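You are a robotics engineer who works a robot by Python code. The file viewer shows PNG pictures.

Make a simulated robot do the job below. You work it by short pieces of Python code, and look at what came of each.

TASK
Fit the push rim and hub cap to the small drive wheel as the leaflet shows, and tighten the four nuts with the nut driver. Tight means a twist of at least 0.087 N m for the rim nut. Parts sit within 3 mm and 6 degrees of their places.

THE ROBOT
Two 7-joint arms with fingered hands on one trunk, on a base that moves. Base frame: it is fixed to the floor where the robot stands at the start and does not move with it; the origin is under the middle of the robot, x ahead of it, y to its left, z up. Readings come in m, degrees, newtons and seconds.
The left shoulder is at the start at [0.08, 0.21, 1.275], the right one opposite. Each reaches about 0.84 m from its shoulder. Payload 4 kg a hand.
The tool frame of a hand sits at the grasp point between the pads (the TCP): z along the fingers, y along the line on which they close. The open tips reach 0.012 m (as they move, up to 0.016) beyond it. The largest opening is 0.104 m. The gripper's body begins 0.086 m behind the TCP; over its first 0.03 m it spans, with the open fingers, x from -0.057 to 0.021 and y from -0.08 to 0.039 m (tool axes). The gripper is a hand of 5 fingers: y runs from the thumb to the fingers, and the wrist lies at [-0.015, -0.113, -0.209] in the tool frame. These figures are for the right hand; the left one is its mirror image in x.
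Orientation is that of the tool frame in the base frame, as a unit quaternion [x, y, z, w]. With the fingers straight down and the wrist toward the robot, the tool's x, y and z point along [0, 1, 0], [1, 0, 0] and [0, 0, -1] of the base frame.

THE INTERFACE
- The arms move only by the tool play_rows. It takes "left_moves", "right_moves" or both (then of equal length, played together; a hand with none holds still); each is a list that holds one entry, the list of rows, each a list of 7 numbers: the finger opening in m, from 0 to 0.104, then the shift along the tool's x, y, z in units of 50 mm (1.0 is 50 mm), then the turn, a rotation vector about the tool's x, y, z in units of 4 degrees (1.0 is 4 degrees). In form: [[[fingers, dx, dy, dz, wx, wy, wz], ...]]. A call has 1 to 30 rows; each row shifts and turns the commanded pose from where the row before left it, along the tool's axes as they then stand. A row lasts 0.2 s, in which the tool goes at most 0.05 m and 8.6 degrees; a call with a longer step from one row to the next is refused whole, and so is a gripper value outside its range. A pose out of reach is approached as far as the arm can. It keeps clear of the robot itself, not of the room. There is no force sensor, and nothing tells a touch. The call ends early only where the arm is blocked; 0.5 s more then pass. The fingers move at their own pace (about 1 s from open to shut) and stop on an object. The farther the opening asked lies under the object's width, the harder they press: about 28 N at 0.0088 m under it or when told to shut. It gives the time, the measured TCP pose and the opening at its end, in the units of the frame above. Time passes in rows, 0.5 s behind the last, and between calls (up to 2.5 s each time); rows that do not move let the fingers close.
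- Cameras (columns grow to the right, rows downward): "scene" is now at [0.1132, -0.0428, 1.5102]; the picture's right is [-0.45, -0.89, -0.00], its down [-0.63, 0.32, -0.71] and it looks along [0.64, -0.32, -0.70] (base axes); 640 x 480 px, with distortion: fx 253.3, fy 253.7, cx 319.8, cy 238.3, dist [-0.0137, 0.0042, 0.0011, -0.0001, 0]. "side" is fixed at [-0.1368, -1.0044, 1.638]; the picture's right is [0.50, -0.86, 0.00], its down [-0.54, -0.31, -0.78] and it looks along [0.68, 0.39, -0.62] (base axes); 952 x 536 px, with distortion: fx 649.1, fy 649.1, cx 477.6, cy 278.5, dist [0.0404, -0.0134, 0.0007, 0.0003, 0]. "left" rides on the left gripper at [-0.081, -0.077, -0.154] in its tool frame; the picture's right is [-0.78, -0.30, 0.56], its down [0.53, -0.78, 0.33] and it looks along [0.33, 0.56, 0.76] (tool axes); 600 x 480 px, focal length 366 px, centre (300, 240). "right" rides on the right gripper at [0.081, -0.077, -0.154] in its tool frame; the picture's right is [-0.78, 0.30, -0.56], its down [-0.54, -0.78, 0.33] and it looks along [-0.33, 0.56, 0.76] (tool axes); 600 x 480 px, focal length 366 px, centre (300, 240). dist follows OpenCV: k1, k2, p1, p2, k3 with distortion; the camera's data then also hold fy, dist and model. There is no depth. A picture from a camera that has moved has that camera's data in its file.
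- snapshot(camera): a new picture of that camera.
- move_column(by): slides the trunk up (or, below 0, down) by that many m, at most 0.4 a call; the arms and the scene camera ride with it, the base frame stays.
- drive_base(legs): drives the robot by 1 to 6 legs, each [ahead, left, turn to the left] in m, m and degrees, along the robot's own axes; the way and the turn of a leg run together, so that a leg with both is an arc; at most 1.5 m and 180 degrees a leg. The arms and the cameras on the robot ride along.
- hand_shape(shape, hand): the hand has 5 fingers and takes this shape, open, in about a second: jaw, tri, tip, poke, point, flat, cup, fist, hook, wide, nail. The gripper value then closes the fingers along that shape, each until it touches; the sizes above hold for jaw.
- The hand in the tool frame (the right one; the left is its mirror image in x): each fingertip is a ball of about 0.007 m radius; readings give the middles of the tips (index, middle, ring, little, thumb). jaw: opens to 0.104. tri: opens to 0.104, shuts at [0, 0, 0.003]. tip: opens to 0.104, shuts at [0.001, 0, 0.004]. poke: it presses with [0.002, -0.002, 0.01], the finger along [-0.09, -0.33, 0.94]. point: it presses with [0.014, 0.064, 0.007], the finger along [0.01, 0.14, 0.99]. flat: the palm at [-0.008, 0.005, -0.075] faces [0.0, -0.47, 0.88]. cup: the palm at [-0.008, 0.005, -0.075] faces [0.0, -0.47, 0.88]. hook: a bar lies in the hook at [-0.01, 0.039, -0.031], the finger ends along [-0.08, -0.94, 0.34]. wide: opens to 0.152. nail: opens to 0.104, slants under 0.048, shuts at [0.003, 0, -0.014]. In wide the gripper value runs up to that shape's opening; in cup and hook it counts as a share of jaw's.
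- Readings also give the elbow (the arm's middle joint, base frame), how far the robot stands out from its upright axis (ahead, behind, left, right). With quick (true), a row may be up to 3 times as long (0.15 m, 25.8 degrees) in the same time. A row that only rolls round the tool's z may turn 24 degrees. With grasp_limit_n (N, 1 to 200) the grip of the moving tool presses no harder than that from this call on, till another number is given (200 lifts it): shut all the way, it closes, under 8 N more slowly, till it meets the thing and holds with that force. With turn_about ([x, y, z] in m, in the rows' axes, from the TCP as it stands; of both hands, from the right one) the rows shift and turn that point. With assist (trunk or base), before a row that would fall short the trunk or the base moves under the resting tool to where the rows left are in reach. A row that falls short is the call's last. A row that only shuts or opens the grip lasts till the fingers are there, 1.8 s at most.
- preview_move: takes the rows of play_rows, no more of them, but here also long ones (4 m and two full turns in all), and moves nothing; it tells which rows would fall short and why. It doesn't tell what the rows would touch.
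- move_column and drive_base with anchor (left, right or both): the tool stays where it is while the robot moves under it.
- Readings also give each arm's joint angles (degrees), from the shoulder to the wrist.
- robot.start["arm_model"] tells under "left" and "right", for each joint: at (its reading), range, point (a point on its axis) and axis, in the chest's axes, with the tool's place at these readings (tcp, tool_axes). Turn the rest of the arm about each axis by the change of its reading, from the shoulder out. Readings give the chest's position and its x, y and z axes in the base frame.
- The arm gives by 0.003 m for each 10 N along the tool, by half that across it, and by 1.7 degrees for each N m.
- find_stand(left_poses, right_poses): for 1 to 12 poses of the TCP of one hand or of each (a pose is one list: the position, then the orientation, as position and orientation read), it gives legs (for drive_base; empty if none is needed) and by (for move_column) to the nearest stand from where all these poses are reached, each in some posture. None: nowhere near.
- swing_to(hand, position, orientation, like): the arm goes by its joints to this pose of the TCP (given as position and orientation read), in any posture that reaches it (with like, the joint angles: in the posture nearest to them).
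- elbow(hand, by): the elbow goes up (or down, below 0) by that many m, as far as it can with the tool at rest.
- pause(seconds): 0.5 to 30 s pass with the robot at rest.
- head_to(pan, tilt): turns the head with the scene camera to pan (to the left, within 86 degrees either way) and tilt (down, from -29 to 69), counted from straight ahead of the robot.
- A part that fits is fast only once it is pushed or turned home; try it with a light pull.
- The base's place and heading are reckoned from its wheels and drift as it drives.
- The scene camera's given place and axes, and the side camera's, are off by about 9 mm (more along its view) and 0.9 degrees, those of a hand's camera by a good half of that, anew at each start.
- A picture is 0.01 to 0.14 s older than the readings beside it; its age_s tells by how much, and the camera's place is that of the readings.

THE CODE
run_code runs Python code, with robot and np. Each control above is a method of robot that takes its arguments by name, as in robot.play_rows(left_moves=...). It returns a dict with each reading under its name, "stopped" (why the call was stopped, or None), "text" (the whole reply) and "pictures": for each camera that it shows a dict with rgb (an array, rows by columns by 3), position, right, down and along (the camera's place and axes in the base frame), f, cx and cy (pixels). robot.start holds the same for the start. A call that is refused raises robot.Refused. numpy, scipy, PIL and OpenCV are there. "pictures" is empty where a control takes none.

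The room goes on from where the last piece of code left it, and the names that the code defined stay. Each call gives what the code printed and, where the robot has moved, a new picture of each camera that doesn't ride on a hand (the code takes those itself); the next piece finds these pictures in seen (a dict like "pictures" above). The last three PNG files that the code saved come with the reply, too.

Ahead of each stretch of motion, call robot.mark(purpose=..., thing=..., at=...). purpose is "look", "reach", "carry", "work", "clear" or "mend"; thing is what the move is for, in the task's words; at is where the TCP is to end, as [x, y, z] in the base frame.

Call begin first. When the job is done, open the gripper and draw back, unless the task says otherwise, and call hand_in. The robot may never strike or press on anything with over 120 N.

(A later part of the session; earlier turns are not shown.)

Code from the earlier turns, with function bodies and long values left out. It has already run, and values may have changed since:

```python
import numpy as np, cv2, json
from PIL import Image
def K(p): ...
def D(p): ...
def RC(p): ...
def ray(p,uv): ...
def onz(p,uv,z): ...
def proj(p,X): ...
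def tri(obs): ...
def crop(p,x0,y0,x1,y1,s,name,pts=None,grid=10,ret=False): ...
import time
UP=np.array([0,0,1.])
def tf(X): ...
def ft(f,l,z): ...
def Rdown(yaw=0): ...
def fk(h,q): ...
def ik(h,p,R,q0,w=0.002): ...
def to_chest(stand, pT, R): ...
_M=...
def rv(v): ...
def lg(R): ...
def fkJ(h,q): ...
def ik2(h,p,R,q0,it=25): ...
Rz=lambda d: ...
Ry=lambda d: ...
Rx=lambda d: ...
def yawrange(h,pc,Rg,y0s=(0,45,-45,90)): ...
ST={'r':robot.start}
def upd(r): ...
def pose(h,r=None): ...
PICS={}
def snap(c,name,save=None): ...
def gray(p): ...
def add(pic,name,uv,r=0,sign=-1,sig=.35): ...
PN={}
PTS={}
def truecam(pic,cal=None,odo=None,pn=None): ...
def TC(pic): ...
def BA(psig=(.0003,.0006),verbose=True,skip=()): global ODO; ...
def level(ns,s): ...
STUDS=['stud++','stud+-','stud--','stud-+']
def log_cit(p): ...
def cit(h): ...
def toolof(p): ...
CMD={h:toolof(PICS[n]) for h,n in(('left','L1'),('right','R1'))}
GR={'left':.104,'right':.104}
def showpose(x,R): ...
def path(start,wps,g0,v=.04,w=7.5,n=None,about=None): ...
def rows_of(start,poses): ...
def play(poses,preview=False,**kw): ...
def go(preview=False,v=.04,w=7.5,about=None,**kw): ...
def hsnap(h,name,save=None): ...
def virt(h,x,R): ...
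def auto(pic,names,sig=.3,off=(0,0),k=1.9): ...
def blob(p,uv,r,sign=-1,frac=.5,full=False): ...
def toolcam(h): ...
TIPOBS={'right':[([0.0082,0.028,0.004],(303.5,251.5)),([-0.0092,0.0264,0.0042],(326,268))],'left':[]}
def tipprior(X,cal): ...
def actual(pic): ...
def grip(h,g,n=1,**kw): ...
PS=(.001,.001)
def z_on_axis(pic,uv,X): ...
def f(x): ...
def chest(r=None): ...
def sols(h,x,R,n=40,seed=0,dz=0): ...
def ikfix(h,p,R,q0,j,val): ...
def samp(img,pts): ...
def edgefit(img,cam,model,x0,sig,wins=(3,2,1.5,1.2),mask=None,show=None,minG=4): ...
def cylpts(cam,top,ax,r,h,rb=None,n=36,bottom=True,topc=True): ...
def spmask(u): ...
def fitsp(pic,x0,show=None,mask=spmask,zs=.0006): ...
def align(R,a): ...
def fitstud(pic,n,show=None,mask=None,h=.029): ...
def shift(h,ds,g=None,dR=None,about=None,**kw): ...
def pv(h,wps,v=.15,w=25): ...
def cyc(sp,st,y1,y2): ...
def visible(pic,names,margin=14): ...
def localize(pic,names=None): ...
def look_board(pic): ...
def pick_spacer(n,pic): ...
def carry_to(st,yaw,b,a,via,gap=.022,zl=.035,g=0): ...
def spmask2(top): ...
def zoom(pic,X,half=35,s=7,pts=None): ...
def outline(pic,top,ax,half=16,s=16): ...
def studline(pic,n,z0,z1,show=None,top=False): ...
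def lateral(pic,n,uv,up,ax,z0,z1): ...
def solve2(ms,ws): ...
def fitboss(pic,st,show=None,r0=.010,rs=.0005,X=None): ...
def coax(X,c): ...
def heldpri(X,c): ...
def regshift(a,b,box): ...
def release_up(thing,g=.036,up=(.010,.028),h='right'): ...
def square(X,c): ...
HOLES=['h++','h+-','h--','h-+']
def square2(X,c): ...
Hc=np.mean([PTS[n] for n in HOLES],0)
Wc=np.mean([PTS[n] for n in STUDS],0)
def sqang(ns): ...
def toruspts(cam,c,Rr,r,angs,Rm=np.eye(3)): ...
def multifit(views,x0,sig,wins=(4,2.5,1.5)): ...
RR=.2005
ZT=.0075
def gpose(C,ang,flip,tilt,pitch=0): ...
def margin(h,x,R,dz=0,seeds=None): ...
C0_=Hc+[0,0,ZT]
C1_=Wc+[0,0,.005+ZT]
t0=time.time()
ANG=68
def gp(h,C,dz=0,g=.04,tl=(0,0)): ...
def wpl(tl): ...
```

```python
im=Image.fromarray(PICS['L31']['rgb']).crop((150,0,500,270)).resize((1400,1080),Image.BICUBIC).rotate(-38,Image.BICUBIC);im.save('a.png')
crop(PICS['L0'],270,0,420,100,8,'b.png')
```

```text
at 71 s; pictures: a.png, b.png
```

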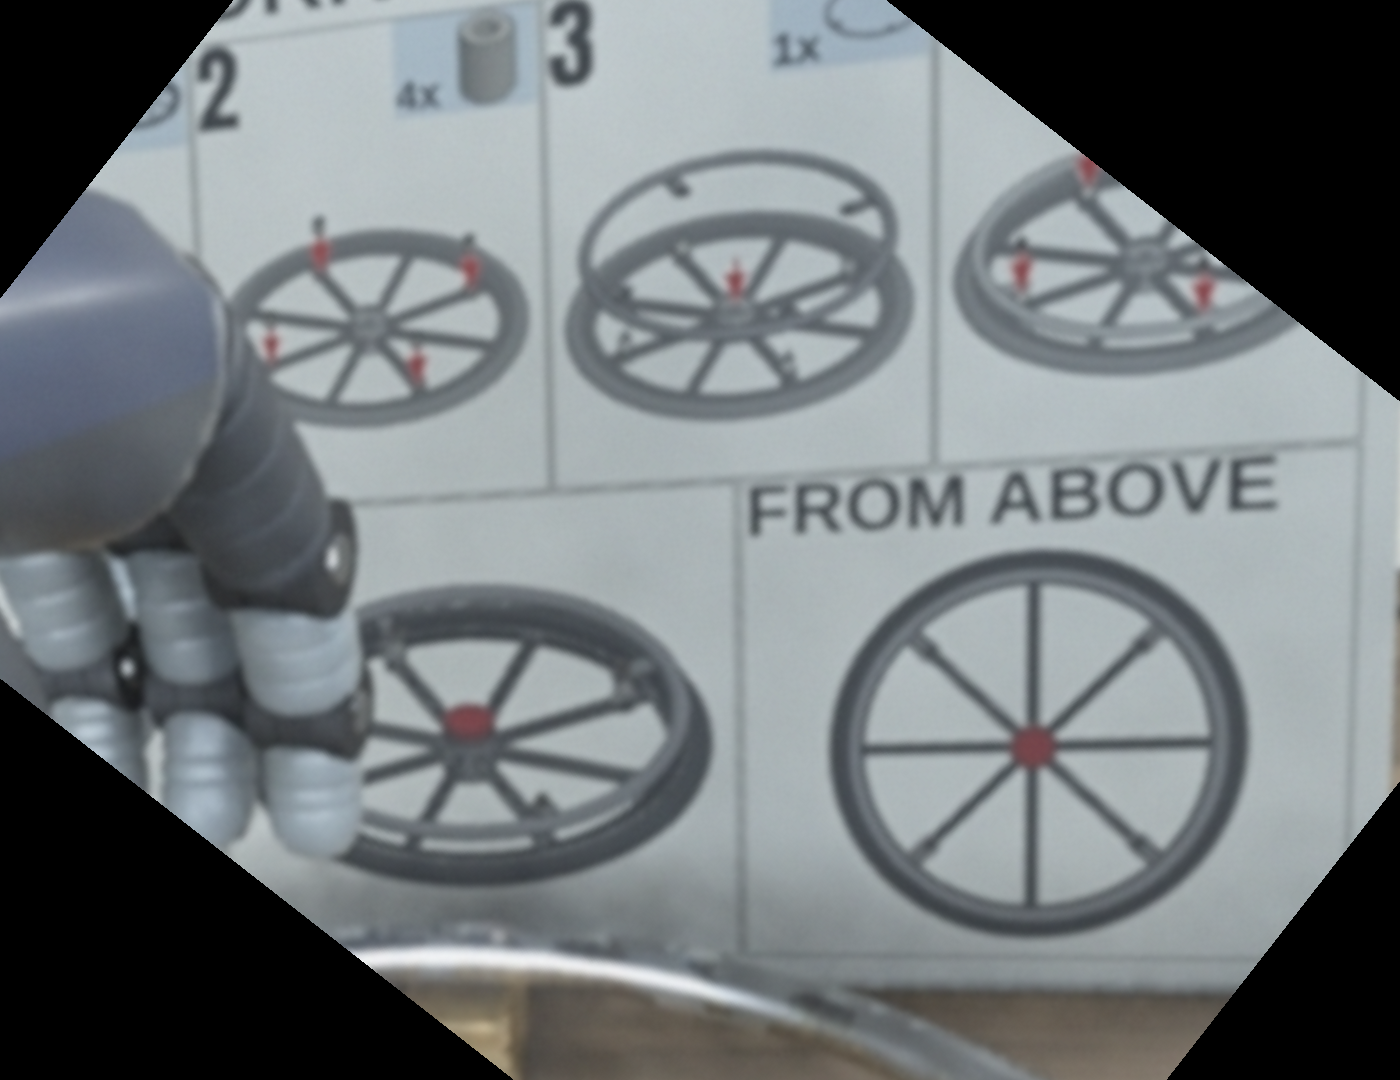

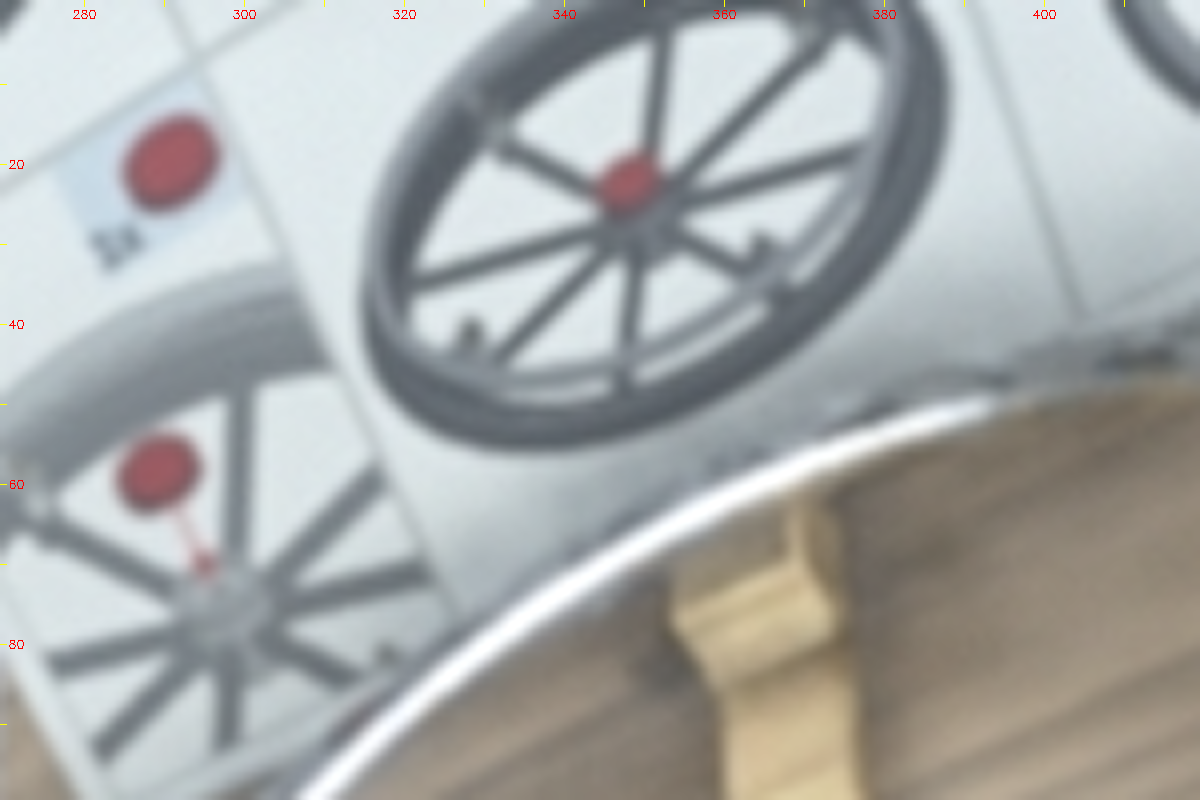

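```python
print(add('L31','h+-',(486,235),6,sig=.4),add('R31','h+-',(137.5,8.5),6,sig=.5),add('R31','hub',(292,421),14,sig=.7),add('R31','bolt1',(185.3,287.8),sig=.7),add('R31','stud-+',(22.5,377.5),sig=.6))
BA(psig=PS,verbose=False)
Hc=np.mean([PTS[n] for n in HOLES],0);C0_=Hc+[0,0,ZT]
ER={'right':ft(-.0003,.0005,.002),'left':ft(-.0007,.0005,0)}
def gpe(h,C,dz,g=.04):
    x,R,g=gp(h,C,dz,g);return (x-ER[h],R,g)
go(left=[(ft(.87,.33,.985),Rdown(40)@Rx(-5),.04),gpe('left',C0_,.035)],right=[(ft(.755,-.05,.98),Rdown(57),.04),gpe('right',C0_,.035)],w=8)
hsnap('left','L32','a.png');hsnap('right','R32','b.png')
print(ST['r']['left_joint angles'],ST['r']['right_joint angles'],tf(ST['r']['left_elbow']),tf(ST['r']['right_elbow']));print(ST['r']['left_fingertips'])
for k in('L32','R32'): print(k,np.round(proj(TC(k),[PTS[n] for n in HOLES]),1).tolist())
```

```text
[486.0865 235.1549] [137.2149   7.0948] [291.2018 421.65  ] [185.3 287.8] [ 22.5 377.5]
cost 63.7 dof 417
scene [ 5.9  8.2 -0. ] [0.21 0.44 0.1 ] sd [1.8 2.4 1.4] [0.17 0.11 0.09]
side [4.4 0.3 3.7] [ 0.21 -0.46 -0.15] sd [1.6 1.8 1.5] [0.08 0.08 0.06]
left [ 4.2  6.6 -7.9] [-0.14  0.37 -0.19] sd [1.4 1.4 1.2] [0.15 0.15 0.1 ]
right [-1.7  4.8  0.4] [ 0.18 -0.09 -0.04] sd [0.7 0.7 1. ] [0.08 0.08 0.07]
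S27 rms 0.27 [-0.  0. -0.] [0. 0. 0.] [('held27', [-0.7, 0.6])]
left t 73.5 tf [0.8749 0.3864 0.9239] yaw/tilts [67.94  0.12  0.23] err [-2.  -0.6 -1.6] w 0.0403 stop None
right t 73.5 tf [0.7258 0.0143 0.9252] yaw/tilts [67.94 -0.   -0.11] err [-0.5 -0.9  1.7] w 0.0381 stop None
L32 cam-derived tf [0.877  0.3867 0.9259] yaw/tilts [67.8   0.01  0.36] vs cmd [ 0.  -0.2  0.4] [ 0.13  0.34 -0.2 ]
R32 cam-derived tf [0.7255 0.0137 0.9253] yaw/tilts [67.88  0.08 -0.1 ] vs cmd [-0.8 -1.5  1.9] [-0.11 -0.07 -0.12]
[31.7, 47.5, 10.2, 54.5, -25.3, -68.7, 29.3] [-73.7, 40.2, 39.1, 74.1, -4.9, -74.4, -33.6] [0.5984 0.0969 1.0576] [ 0.4555 -0.2525  1.0341]
[[-0.0056, 0.0264, 0.0033], [0.0109, 0.0267, 0.0048], [0.0272, 0.0279, 0.0003], [0.0434, 0.0303, -0.0134], [0.0003, -0.0276, 0.0025]]
L32 [[470.8, 338.9], [2668.6, 2112.8], [771.6, 2486.5], [197.7, 652.7]]
R32 [[410.5, 77.4], [442.3, 257.9], [209.8, 189.2], [232.4, -38.9]]
at 74 s; pictures: scene, side, a.png, b.png
```

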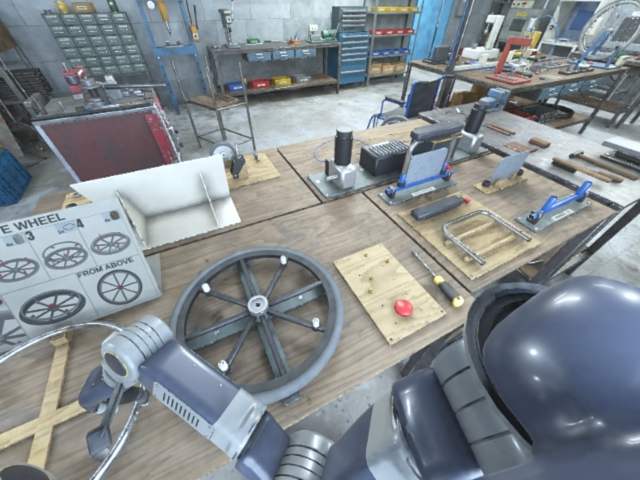

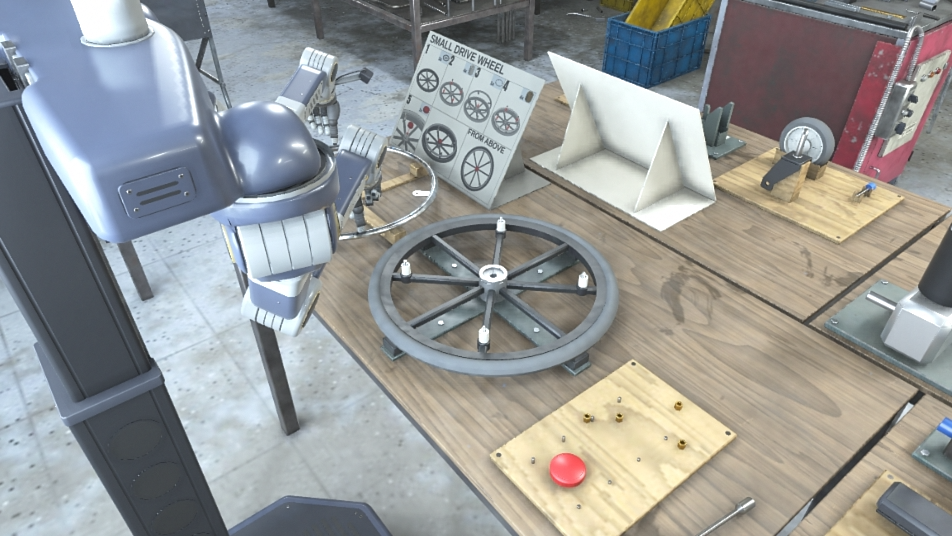

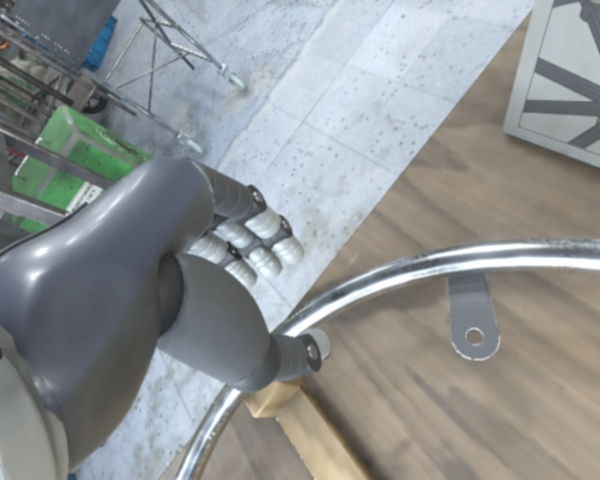

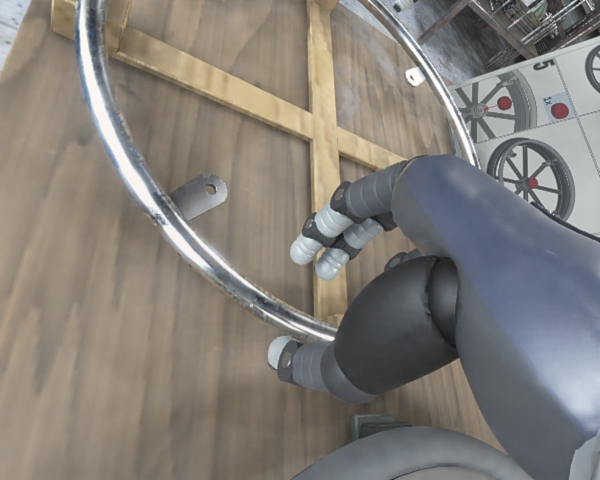

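```python
def fittab(pic,X,out,show=None,wins=(5,3,2,1.5),rh=.0037,ro=.010,rs=.0001,nz=UP,hole=True,cam=None):
    """X: hole centre, out: unit vector from the hole toward the tube"""
    p=cam or TC(pic);v=(X-p['position']);v/=np.linalg.norm(v);e1=np.cross(v,[.3,.9,.1]);e1/=np.linalg.norm(e1);e2=np.cross(v,e1);b=np.cross(nz,out)
    def model(x):
        c=X+e1*x[0]+e2*x[1];C=lambda th,r:c+r*(np.outer(np.cos(th),out)+np.outer(np.sin(th),b))
        th=np.linspace(0,2*np.pi,20,endpoint=False);t2=np.linspace(np.pi/2,np.pi*1.5,24);Pm=[C(t2,x[3])];Tm=[C(t2+.02,x[3])]
        if hole: Pm+=[C(th,x[2])];Tm+=[C(th+.02,x[2])]
        for sg in(-1,1):
            for s_ in np.linspace(.002,.014,6): Pm+=[(c+sg*x[3]*b+s_*out)[None]];Tm+=[Pm[-1]+.0003*out]
        return np.vstack(Pm),np.vstack(Tm)
    u=proj(p,X)[0];k=int(p['f']/((X-p['position'])@p['along'])*.016)+6
    x,sd,rms,m=edgefit(p['rgb'],p,model,[0,0,rh,ro],[.004,.004,rs,rs],wins=wins,show=show and((int(u[0])-k,int(u[1])-k,int(u[0])+k,int(u[1])+k),max(1,480//(2*k)),show))
    uv=proj(p,X+e1*x[0]+e2*x[1])[0];print(pic,'tab',np.round(uv,2),np.round(uv-u,2),'r',np.round(x[2:]*1e3,2),round(rms,2),m);return uv
def outv(n): v=PTS[n]-np.mean([PTS[k] for k in HOLES],0);v[2]=0;return v/np.linalg.norm(v)
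add('L32','h++',(474.5,336.5));add('R32','h--',(210.5,189));add('R32','h++',(412.5,76.5),3,sig=.5)
localize('L32');localize('R32')
add('L32','h++',fittab('L32',PTS['h++'],outv('h++'),'a.png',rs=.001),sig=.3);add('R32','h--',fittab('R32',PTS['h--'],outv('h--'),'b.png',rs=.001),sig=.3)
print(proj(toolcam('left'),ST['r']['left_fingertips']))
crop(PICS['L32'],220,200,350,390,5,'c.png',proj(toolcam('left'),ST['r']['left_fingertips']))
```

```text
L32 loc [-1.6  1.1  0.1] [0.01 0.02 0.  ] cost 2.1 1
R32 loc [-0.2  0.1 -0.4] [-0.    0.01  0.02] cost 0.5 2
L32 tab [474.17 336.19] [-0.24 -0.39] r [ 3.38 10.2 ] 0.34 54
R32 tab [210.73 188.55] [ 0.19 -0.49] r [ 3.47 10.6 ] 0.5 54
[[288.0853 249.4278]
 [267.9448 264.3947]
 [242.3574 274.5035]
 [205.8352 278.8123]
 [308.4108 341.5417]]
at 74 s; pictures: a.png, b.png, c.png
```

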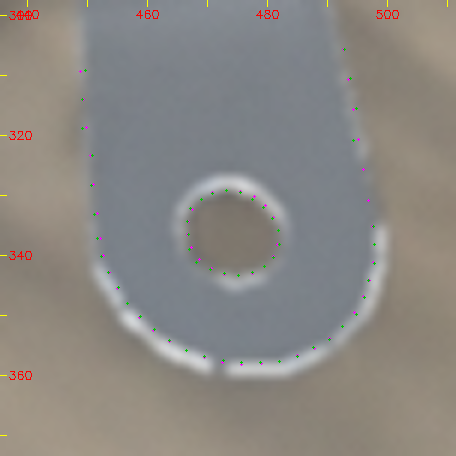

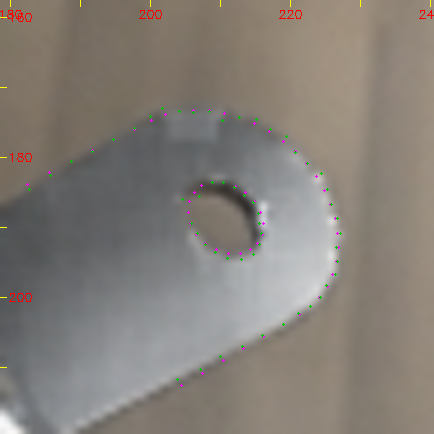

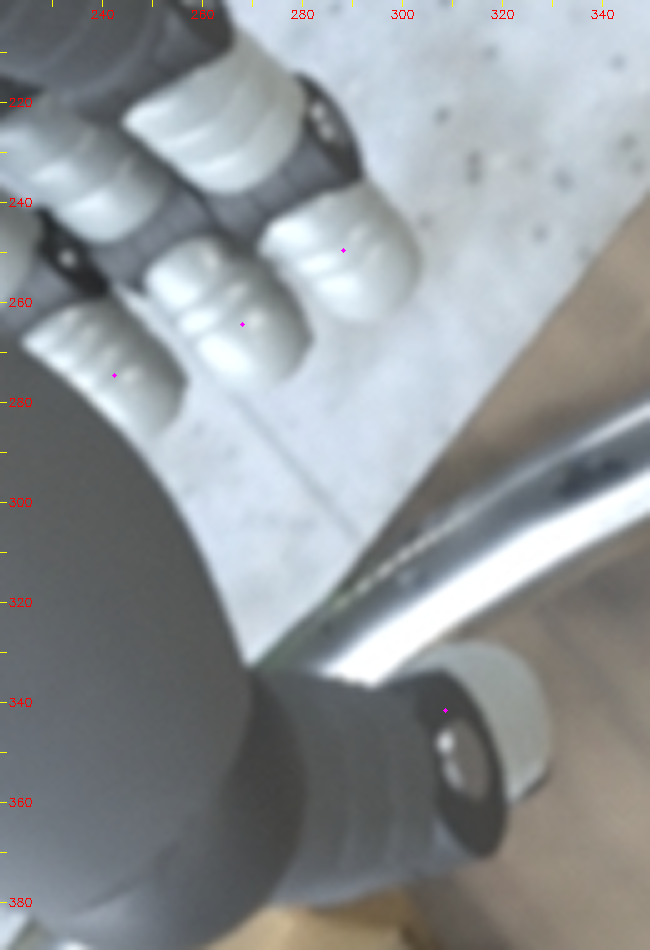

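```python
TIPOBS['left']=[([-0.0056,0.0264,0.0033],(292,252)),([0.0109,0.0267,0.0048],(270,266))]
BA(psig=PS,verbose=False)
Hc=np.mean([PTS[n] for n in HOLES],0);C0_=Hc+[0,0,ZT];print(tf(Hc),sqang(HOLES))
ps={}
for h,k in(('left','L32'),('right','R32')):
    x,R=actual(k);ER[h]=x-CMD[h][0];print(h,'err',tf(ER[h])*1e3,'tube in tool',R.T@(gp(h,C0_)[0]-x))
    tg=gp(h,C0_,-.001)[0]-ER[h]+R@np.array([0,.0008,0]);Rg=CMD[h][1]
    ps[h]=path(CMD[h],[(tg+[0,0,.018],Rg,.038),(tg,Rg,.038)],GR[h],n=4)
play(ps)
hsnap('left','L33');hsnap('right','R33');snap('side','S33')
Image.fromarray(np.hstack([PICS['L33']['rgb'],PICS['R33']['rgb']])).save('a.png')
for k,n in(('L33','h++'),('R33','h--')):
    add(k,n,fittab(k,PTS[n],outv(n),rh=.0035,ro=.0104),sig=.3);localize(k);x,R=actual(k);print('tube in tool',R.T@(gp(PICS[k]['cam'],C0_)[0]-x))
```

```text
cost 65.9 dof 427
scene [ 5.8  7.3 -0.6] [0.18 0.44 0.13] sd [1.8 2.3 1.3] [0.17 0.11 0.08]
side [4.1 0.  3.1] [ 0.22 -0.44 -0.13] sd [1.5 1.7 1.4] [0.08 0.07 0.06]
left [ 2.6  5.9 -8.1] [-0.16  0.45 -0.16] sd [0.9 0.9 1. ] [0.13 0.13 0.09]
right [-1.2  4.5  0.1] [ 0.18 -0.1  -0.02] sd [0.6 0.6 0.8] [0.07 0.08 0.06]
S27 rms 0.27 [-0.  0. -0.] [0. 0. 0.] [('held27', [-0.7, 0.6])]
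[0.802  0.2022 0.8834] -0.42028694499109004
left err [-0.5114 -0.3468  0.42  ] tube in tool [-0.0003  0.0018  0.035 ]
right err [-0.7849 -1.3986  1.5798] tube in tool [-0.0002  0.0029  0.0342]
left t 75.4 tf [0.8769 0.3887 0.8885] yaw/tilts [67.94  0.    0.23] err [-1.  -0.5 -1. ] w 0.0392 stop None
right t 75.4 tf [0.7279 0.0192 0.8912] yaw/tilts [67.94 -0.   -0.11] err [-0.1  0.8  2.9] w 0.0373 stop None
L33 cam-derived tf [0.8773 0.3879 0.8899] yaw/tilts [67.75 -0.02  0.26] vs cmd [-0.6 -1.3  0.5] [ 0.12  0.24 -0.25]
R33 cam-derived tf [0.728 0.018 0.891] yaw/tilts [67.91  0.02 -0.16] vs cmd [ 0.  -0.5  2.6] [-0.08 -0.14 -0.09]
L33 tab [461.87 330.63] [2.89 1.73] r [ 3.44 10.3 ] 0.39 54
L33 loc [0.2 1.1 0.3] [ 0.01 -0.    0.  ] cost 0.7 1
tube in tool [-0.0003 -0.0009 -0.0007]
R33 tab [230.75 167.55] [1.62 1.16] r [ 3.61 10.62] 0.5 55
R33 loc [-0.7  0.7 -0.1] [0.01 0.01 0.01] cost 0.5 1
tube in tool [-0.0006 -0.002  -0.    ]
at 75 s; pictures: scene, side, a.png
```

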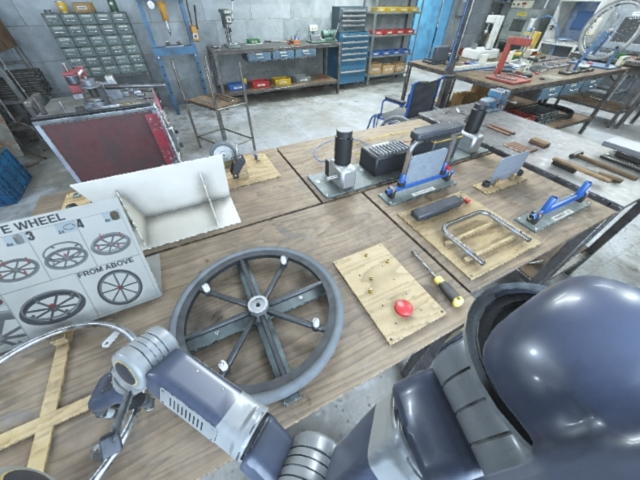

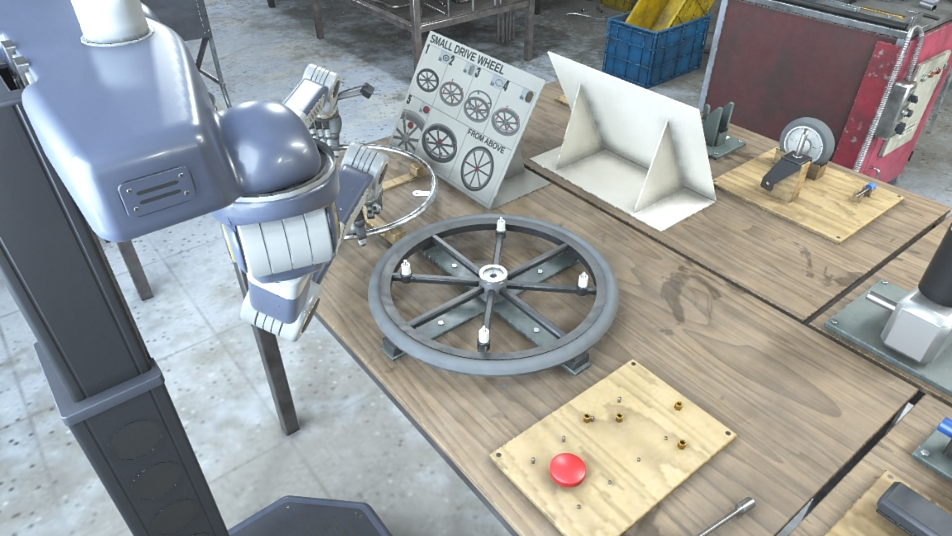

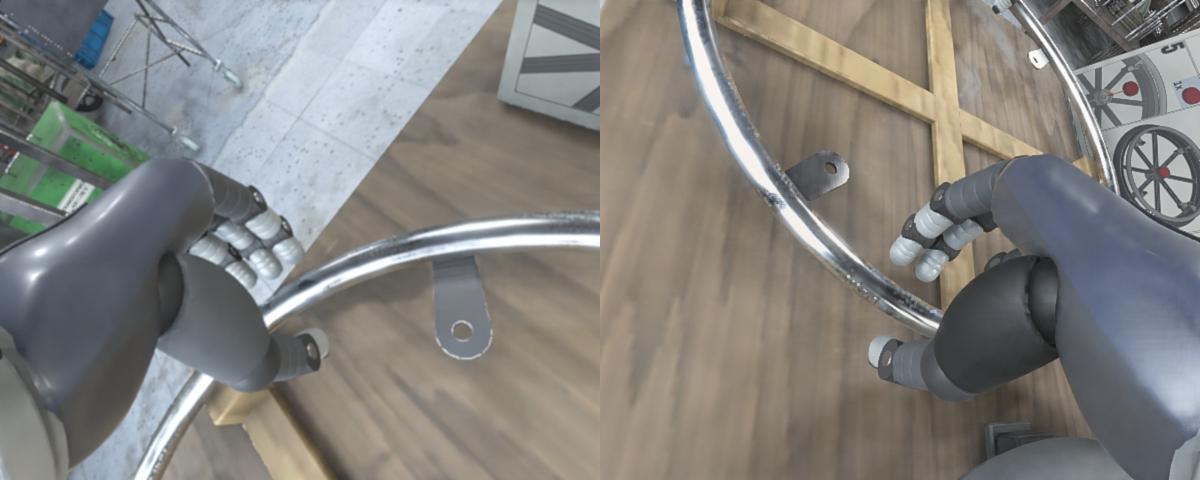

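```python
play({h:[(CMD[h][0],CMD[h][1],0)]*2 for h in('left','right')},grasp_limit_n=18)
print(ST['r']['left_fingertips'],ST['r']['right_fingertips'])
hsnap('left','L34');hsnap('right','R34');snap('side','S34')
Image.fromarray(np.hstack([PICS['L34']['rgb'],PICS['R34']['rgb']])).save('a.png')
PN['L34']=PN['L33'];PN['R34']=PN['R33']
for k,n in(('L34','h++'),('R34','h--')): fittab(k,PTS[n],outv(n),rh=.0035,ro=.0104,wins=(8,5,3,1.5))
for k in('S33','S34'): print(blob(PICS[k],(416.3,193),2.5))
```

```text
left t 77.7 tf [0.8771 0.3893 0.8882] yaw/tilts [68.05  0.34 -0.12] err [-0.8  0.1 -1.3] w 0.0081 stop None
right t 77.7 tf [0.7277 0.0188 0.8907] yaw/tilts [68.05 -0.12 -0.11] err [-0.3  0.4  2.4] w 0.01 stop None
[[-0.0072, 0.0105, 0.0039], [0.0112, 0.0098, 0.0036], [0.0286, 0.0082, -0.0003], [0.0417, 0.0059, -0.013], [0.0007, -0.0146, 0.0032]] [[0.0088, 0.0106, 0.0039], [-0.0091, 0.012, 0.0037], [-0.025, -0.0072, -0.0643], [-0.0361, -0.0062, -0.0689], [0.0004, -0.0149, 0.0037]]
L34 cam-derived tf [0.877  0.3886 0.8898] yaw/tilts [68.13  0.3  -0.07] vs cmd [-1.  -0.6  0.3] [-0.3   0.05  0.13]
R34 cam-derived tf [0.7263 0.0186 0.8896] yaw/tilts [68.05 -0.04 -0.11] vs cmd [-1.6  0.2  1.3] [-0.   -0.12  0.05]
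L34 tab [462.9  333.77] [-0.79  1.31] r [ 3.46 10.31] 0.35 53
R34 tab [231.38 166.68] [-3.39 -1.64] r [ 3.64 10.61] 0.55 54
[416.4808 192.9716]
[416.825  192.9887]
at 78 s; pictures: scene, side, a.png
```

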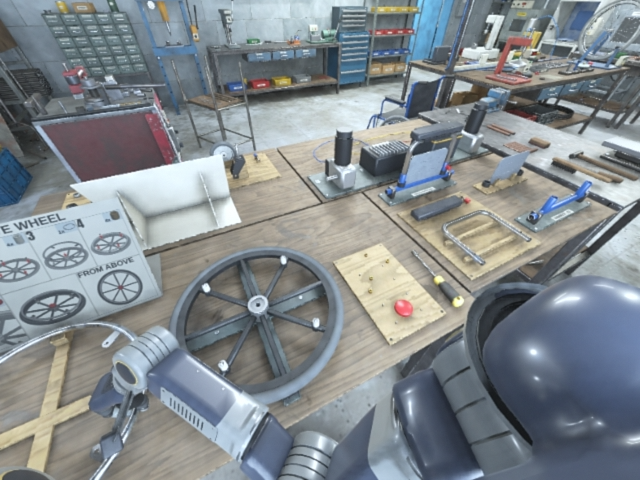

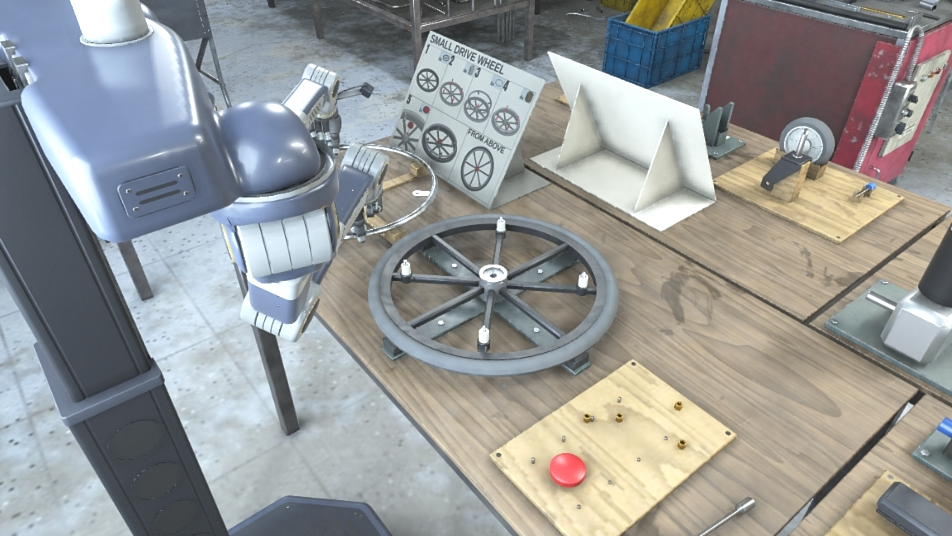

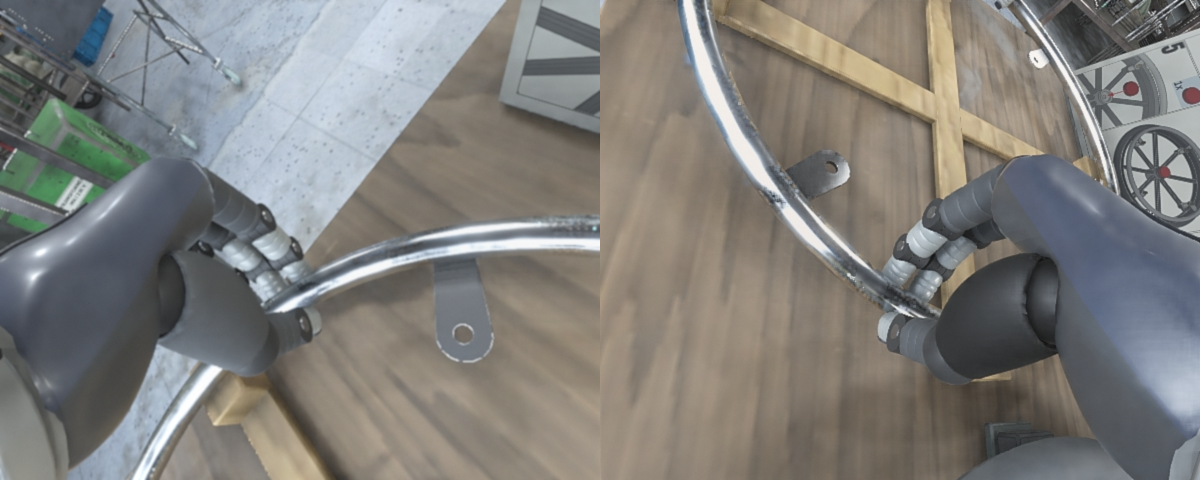

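```python
def both(ds,rots=None,C=None,**kw):
    """move both hands as one rigid body: offsets ds, rotation vectors rots about C"""
    ps={}
    for h in('left','right'):
        x,R=CMD[h];ps[h]=[]
        for i,d in enumerate(ds):
            Q=np.eye(3) if rots is None else rv(rots[i]);c=np.zeros(3) if C is None else C
            ps[h].append((c+Q@(x-c)+np.array(d),Q@R,GR[h]))
    return play(ps,**kw)
Wc=np.mean([PTS[n] for n in STUDS],0)
robot.mark(purpose='carry',thing='push rim',at=gp('right',Wc+[0,0,-.007+ZT])[0].tolist())
both([[0,0,z] for z in(.005,.018,.036,.05)])
hsnap('left','L35');hsnap('right','R35');snap('side','S35')
Image.fromarray(np.hstack([PICS['L35']['rgb'],PICS['R35']['rgb']])).save('a.png')
for k,n in(('L35','h++'),('R35','h--')): fittab(k,PTS[n]+[0,0,.05],outv(n),rh=.0035,ro=.0104,wins=(8,5,3,1.5))
p=TC('S35');u=proj(p,PTS['h+-']+[0,0,.05])[0];print(u,blob(p,u,2.5))
```

```text
left t 79.0 tf [0.877  0.39   0.9385] yaw/tilts [67.94  0.11 -0.12] err [-0.9  0.8 -1. ] w 0.0081 stop None
right t 79.0 tf [0.7274 0.0195 0.9401] yaw/tilts [68.05 -0.   -0.11] err [-0.5  1.   1.8] w 0.0099 stop None
L35 cam-derived tf [0.8773 0.388  0.9382] yaw/tilts [68.16  0.36 -0.12] vs cmd [-0.6 -1.2 -1.3] [-0.38  0.02  0.16]
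R35 cam-derived tf [0.7277 0.0187 0.941 ] yaw/tilts [67.99  0.19 -0.16] vs cmd [-0.2  0.2  2.7] [-0.24 -0.08 -0.01]
L35 tab [463.1  333.97] [5.02 4.08] r [ 3.38 10.19] 0.41 52
R35 tab [231.69 166.49] [ 1.8  -0.86] r [ 3.59 10.67] 0.48 54
[415.1861 173.1737] [415.1866 173.9702]
at 79 s; pictures: scene, side, a.png
```

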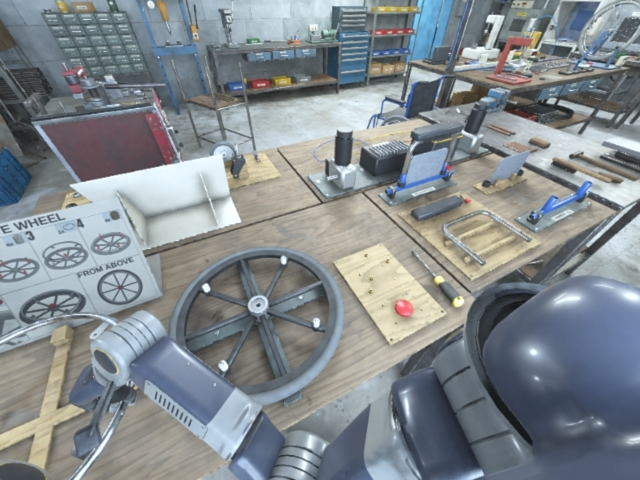

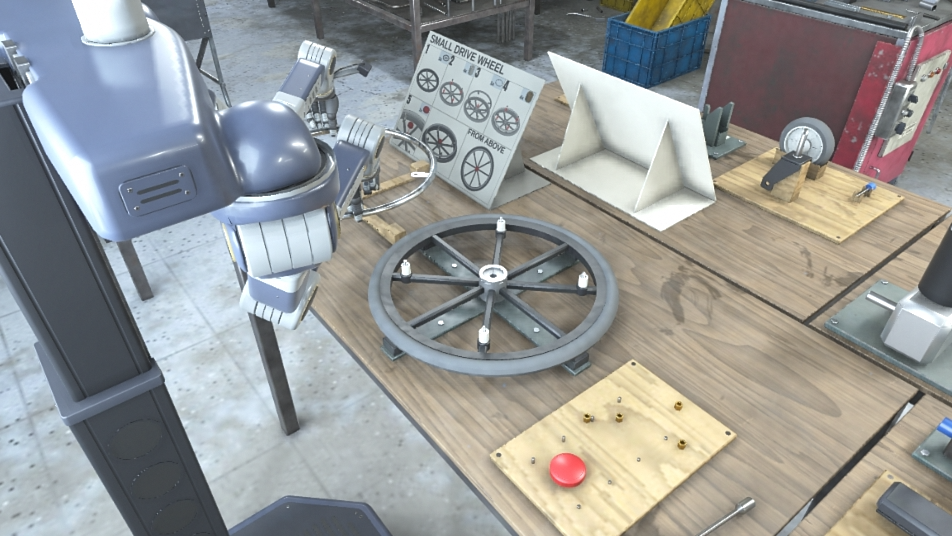

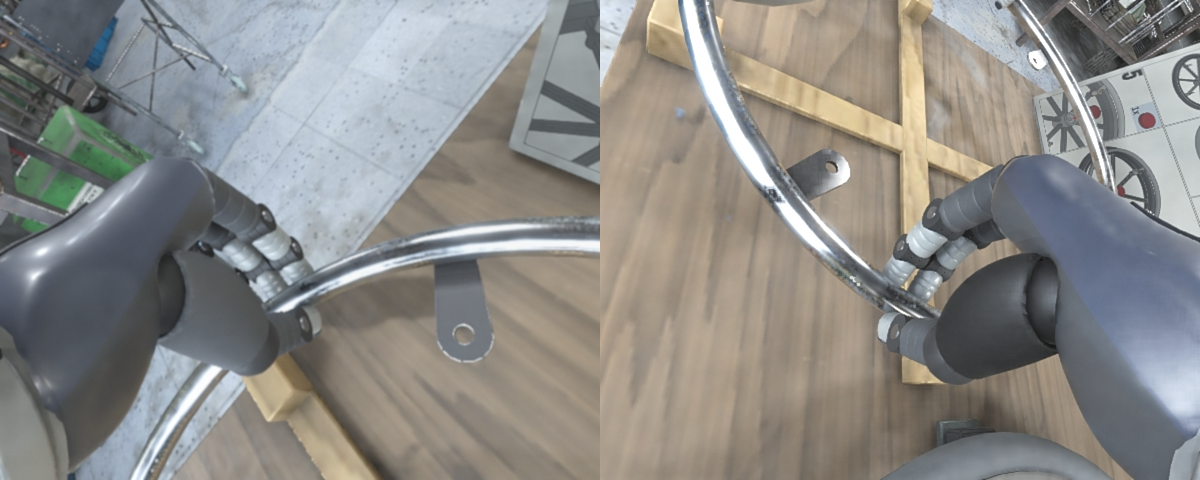

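```python
Dv=Wc+[0,0,.02]-(Hc+[0,0,.05]);I3=np.eye(3)
pp=path((np.zeros(3),I3),[(Dv*[.1,.1,0]+[0,0,.028],I3,0),(Dv*[.9,.9,0]+[0,0,.03],I3,0),(Dv,I3,0)],0,v=.032)
da=np.radians(sqang(STUDS)-sqang(HOLES))
both([p[0] for p in pp],[[0,0,da*(i+1)/len(pp)] for i in range(len(pp))],Hc)
print(ST['r']['left_joint angles'],ST['r']['right_joint angles'],tf(ST['r']['left_elbow']),tf(ST['r']['right_elbow']))
hsnap('left','L36');hsnap('right','R36');snap('side','S36');snap('scene','C36')
Image.fromarray(np.hstack([PICS['L36']['rgb'],PICS['R36']['rgb']])).save('a.png')
def tiles(i,lst,dz=.01,pts=True):
    return np.hstack([zoom(k+str(i),PTS[s_]+[0,0,dz],h_,int(400/(2*h_)),[PTS[s_]] if pts else None) for k,s_,h_ in lst])
Image.fromarray(np.vstack([tiles(36,[('L','stud++',40),('R','stud--',40),('R','stud++',20),('C','stud-+',20)]),tiles(36,[('S',s_,20) for s_ in STUDS])])).save('b.png')
```

```text
left t 83.7 tf [ 0.9067 -0.0906  0.9579] yaw/tilts [67.94  0.11 -0.12] err [-2.5  0.7  1.4] w 0.0074 stop None
right t 83.7 tf [ 0.7606 -0.463   0.9576] yaw/tilts [68.15 -0.12 -0.23] err [ 0.8 -0.6  2.3] w 0.0097 stop None
[-21.1, 43.3, -2.3, 67.5, -37.1, -107.2, 78.7] [29.2, 23.4, -5.7, 99.0, 44.7, -115.4, -69.9] [ 0.5963 -0.08    1.041 ] [ 0.5035 -0.4806  0.9941]
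L36 cam-derived tf [ 0.908  -0.0892  0.9585] yaw/tilts [68.09  0.21 -0.05] vs cmd [-1.1  2.1  2. ] [-0.21  0.03  0.  ]
R36 cam-derived tf [ 0.7603 -0.4638  0.9582] yaw/tilts [68.24 -0.05 -0.12] vs cmd [ 0.5 -1.5  2.8] [ 0.01 -0.13  0.14]
at 84 s; pictures: scene, side, a.png, b.png
```

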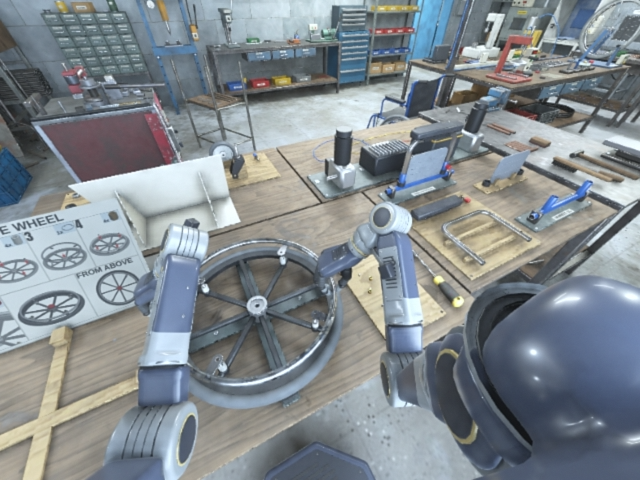

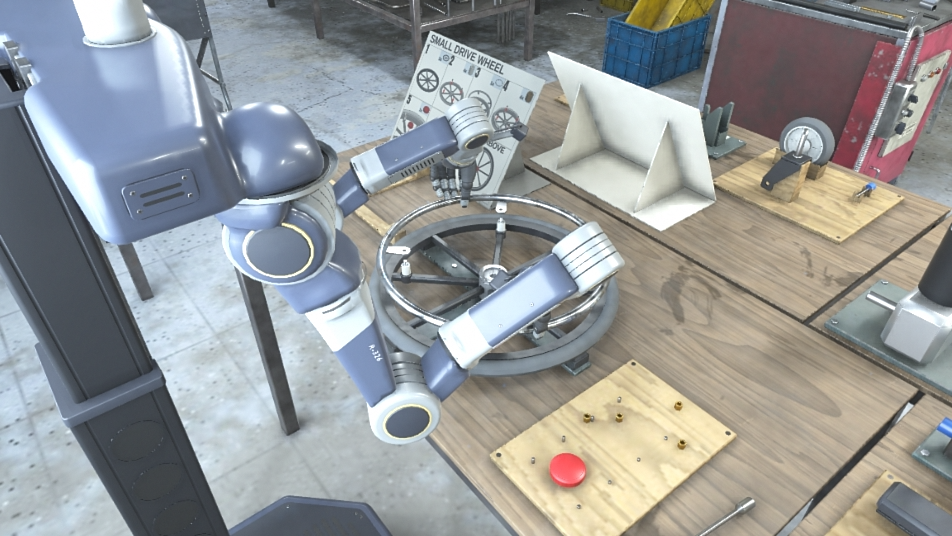

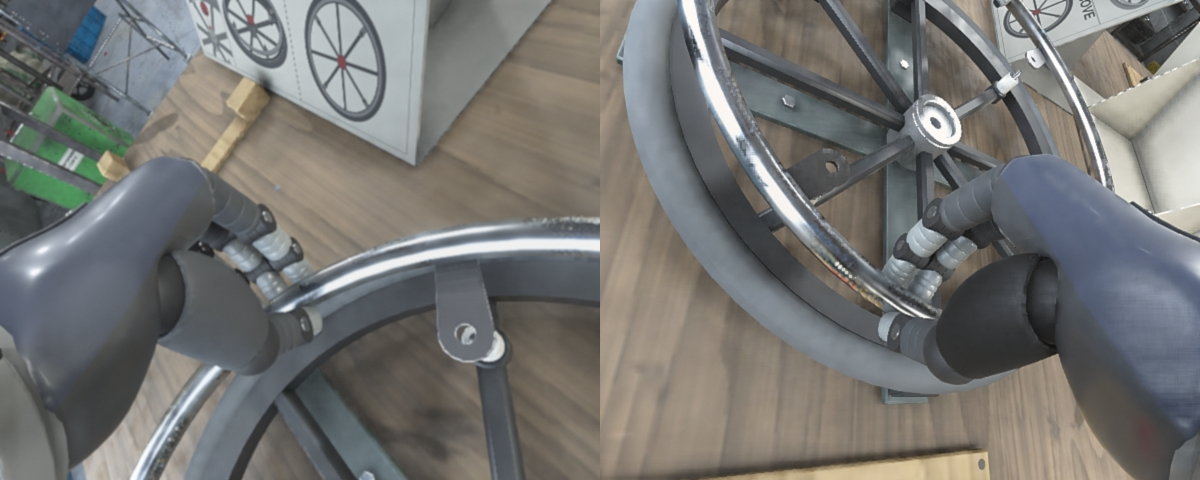

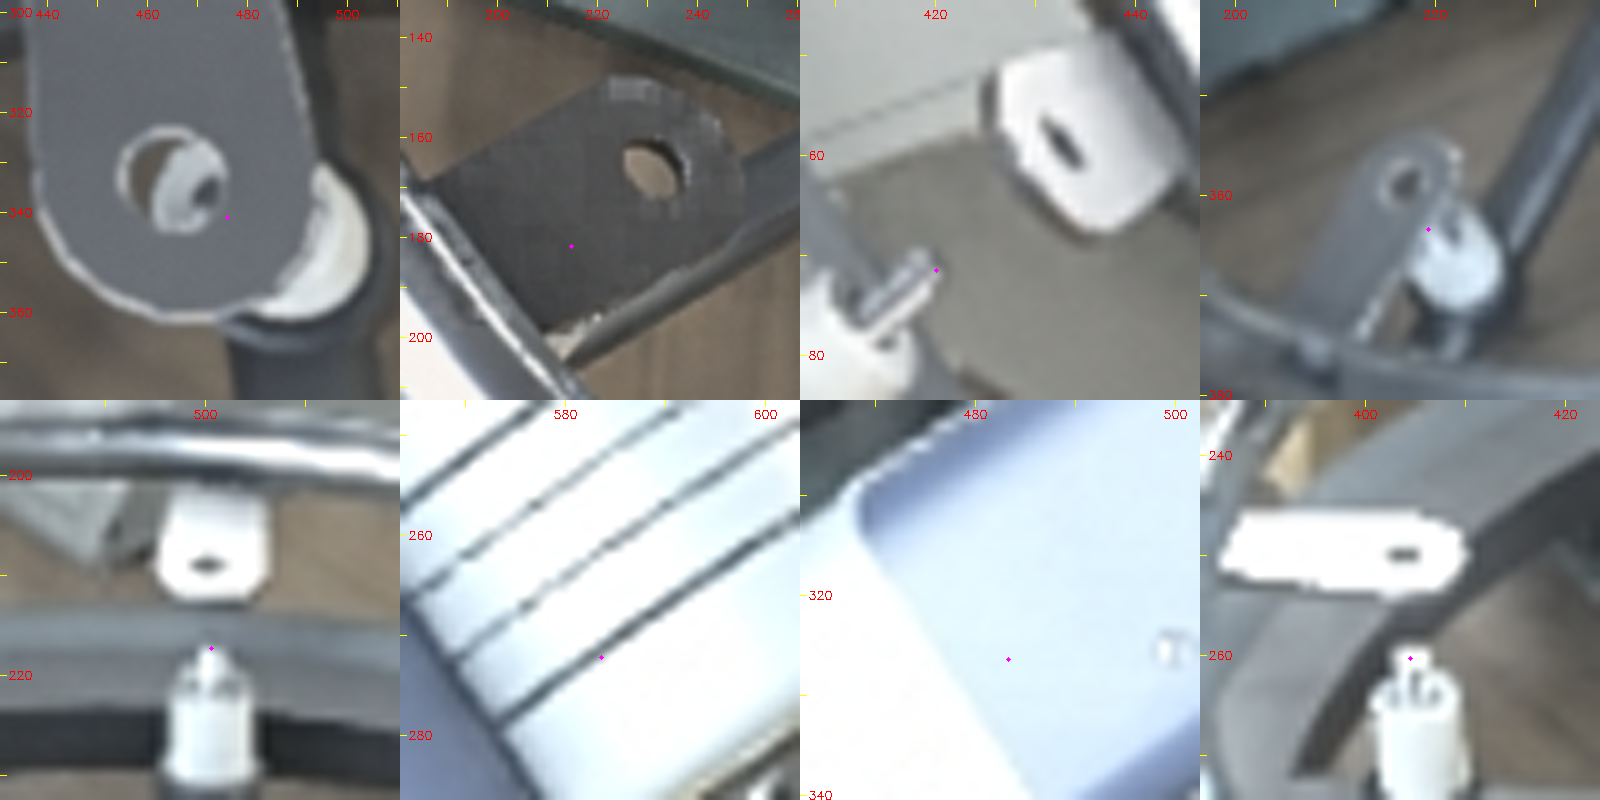

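```python
def zrow(lst): return np.hstack([zoom(k,X,h_,int(round(400/(2*h_))),[X]) for k,X,h_ in lst])
Image.fromarray(np.vstack([zrow([('R36',PTS['bolt4'],20),('R36',PTS['bolt1'],20),('R36',PTS['hub'],40),('R36',PTS['b1'],20)]),
 zrow([('R31',PTS['bolt1'],20),('R21',PTS['bolt4'],20),('L36',PTS['bolt1'],20),('R36',PTS['stud--']-[0,0,.02],25)]),
 zrow([('C36',PTS['stud--'],20),('C36',PTS['stud+-'],20),('C36',PTS['stud++'],20),('C36',PTS['hub'],20)])])).save('a.png')
crop(PICS['L36'],425,290,525,390,10,'b.png')
```

```text
at 84 s; pictures: a.png, b.png
```

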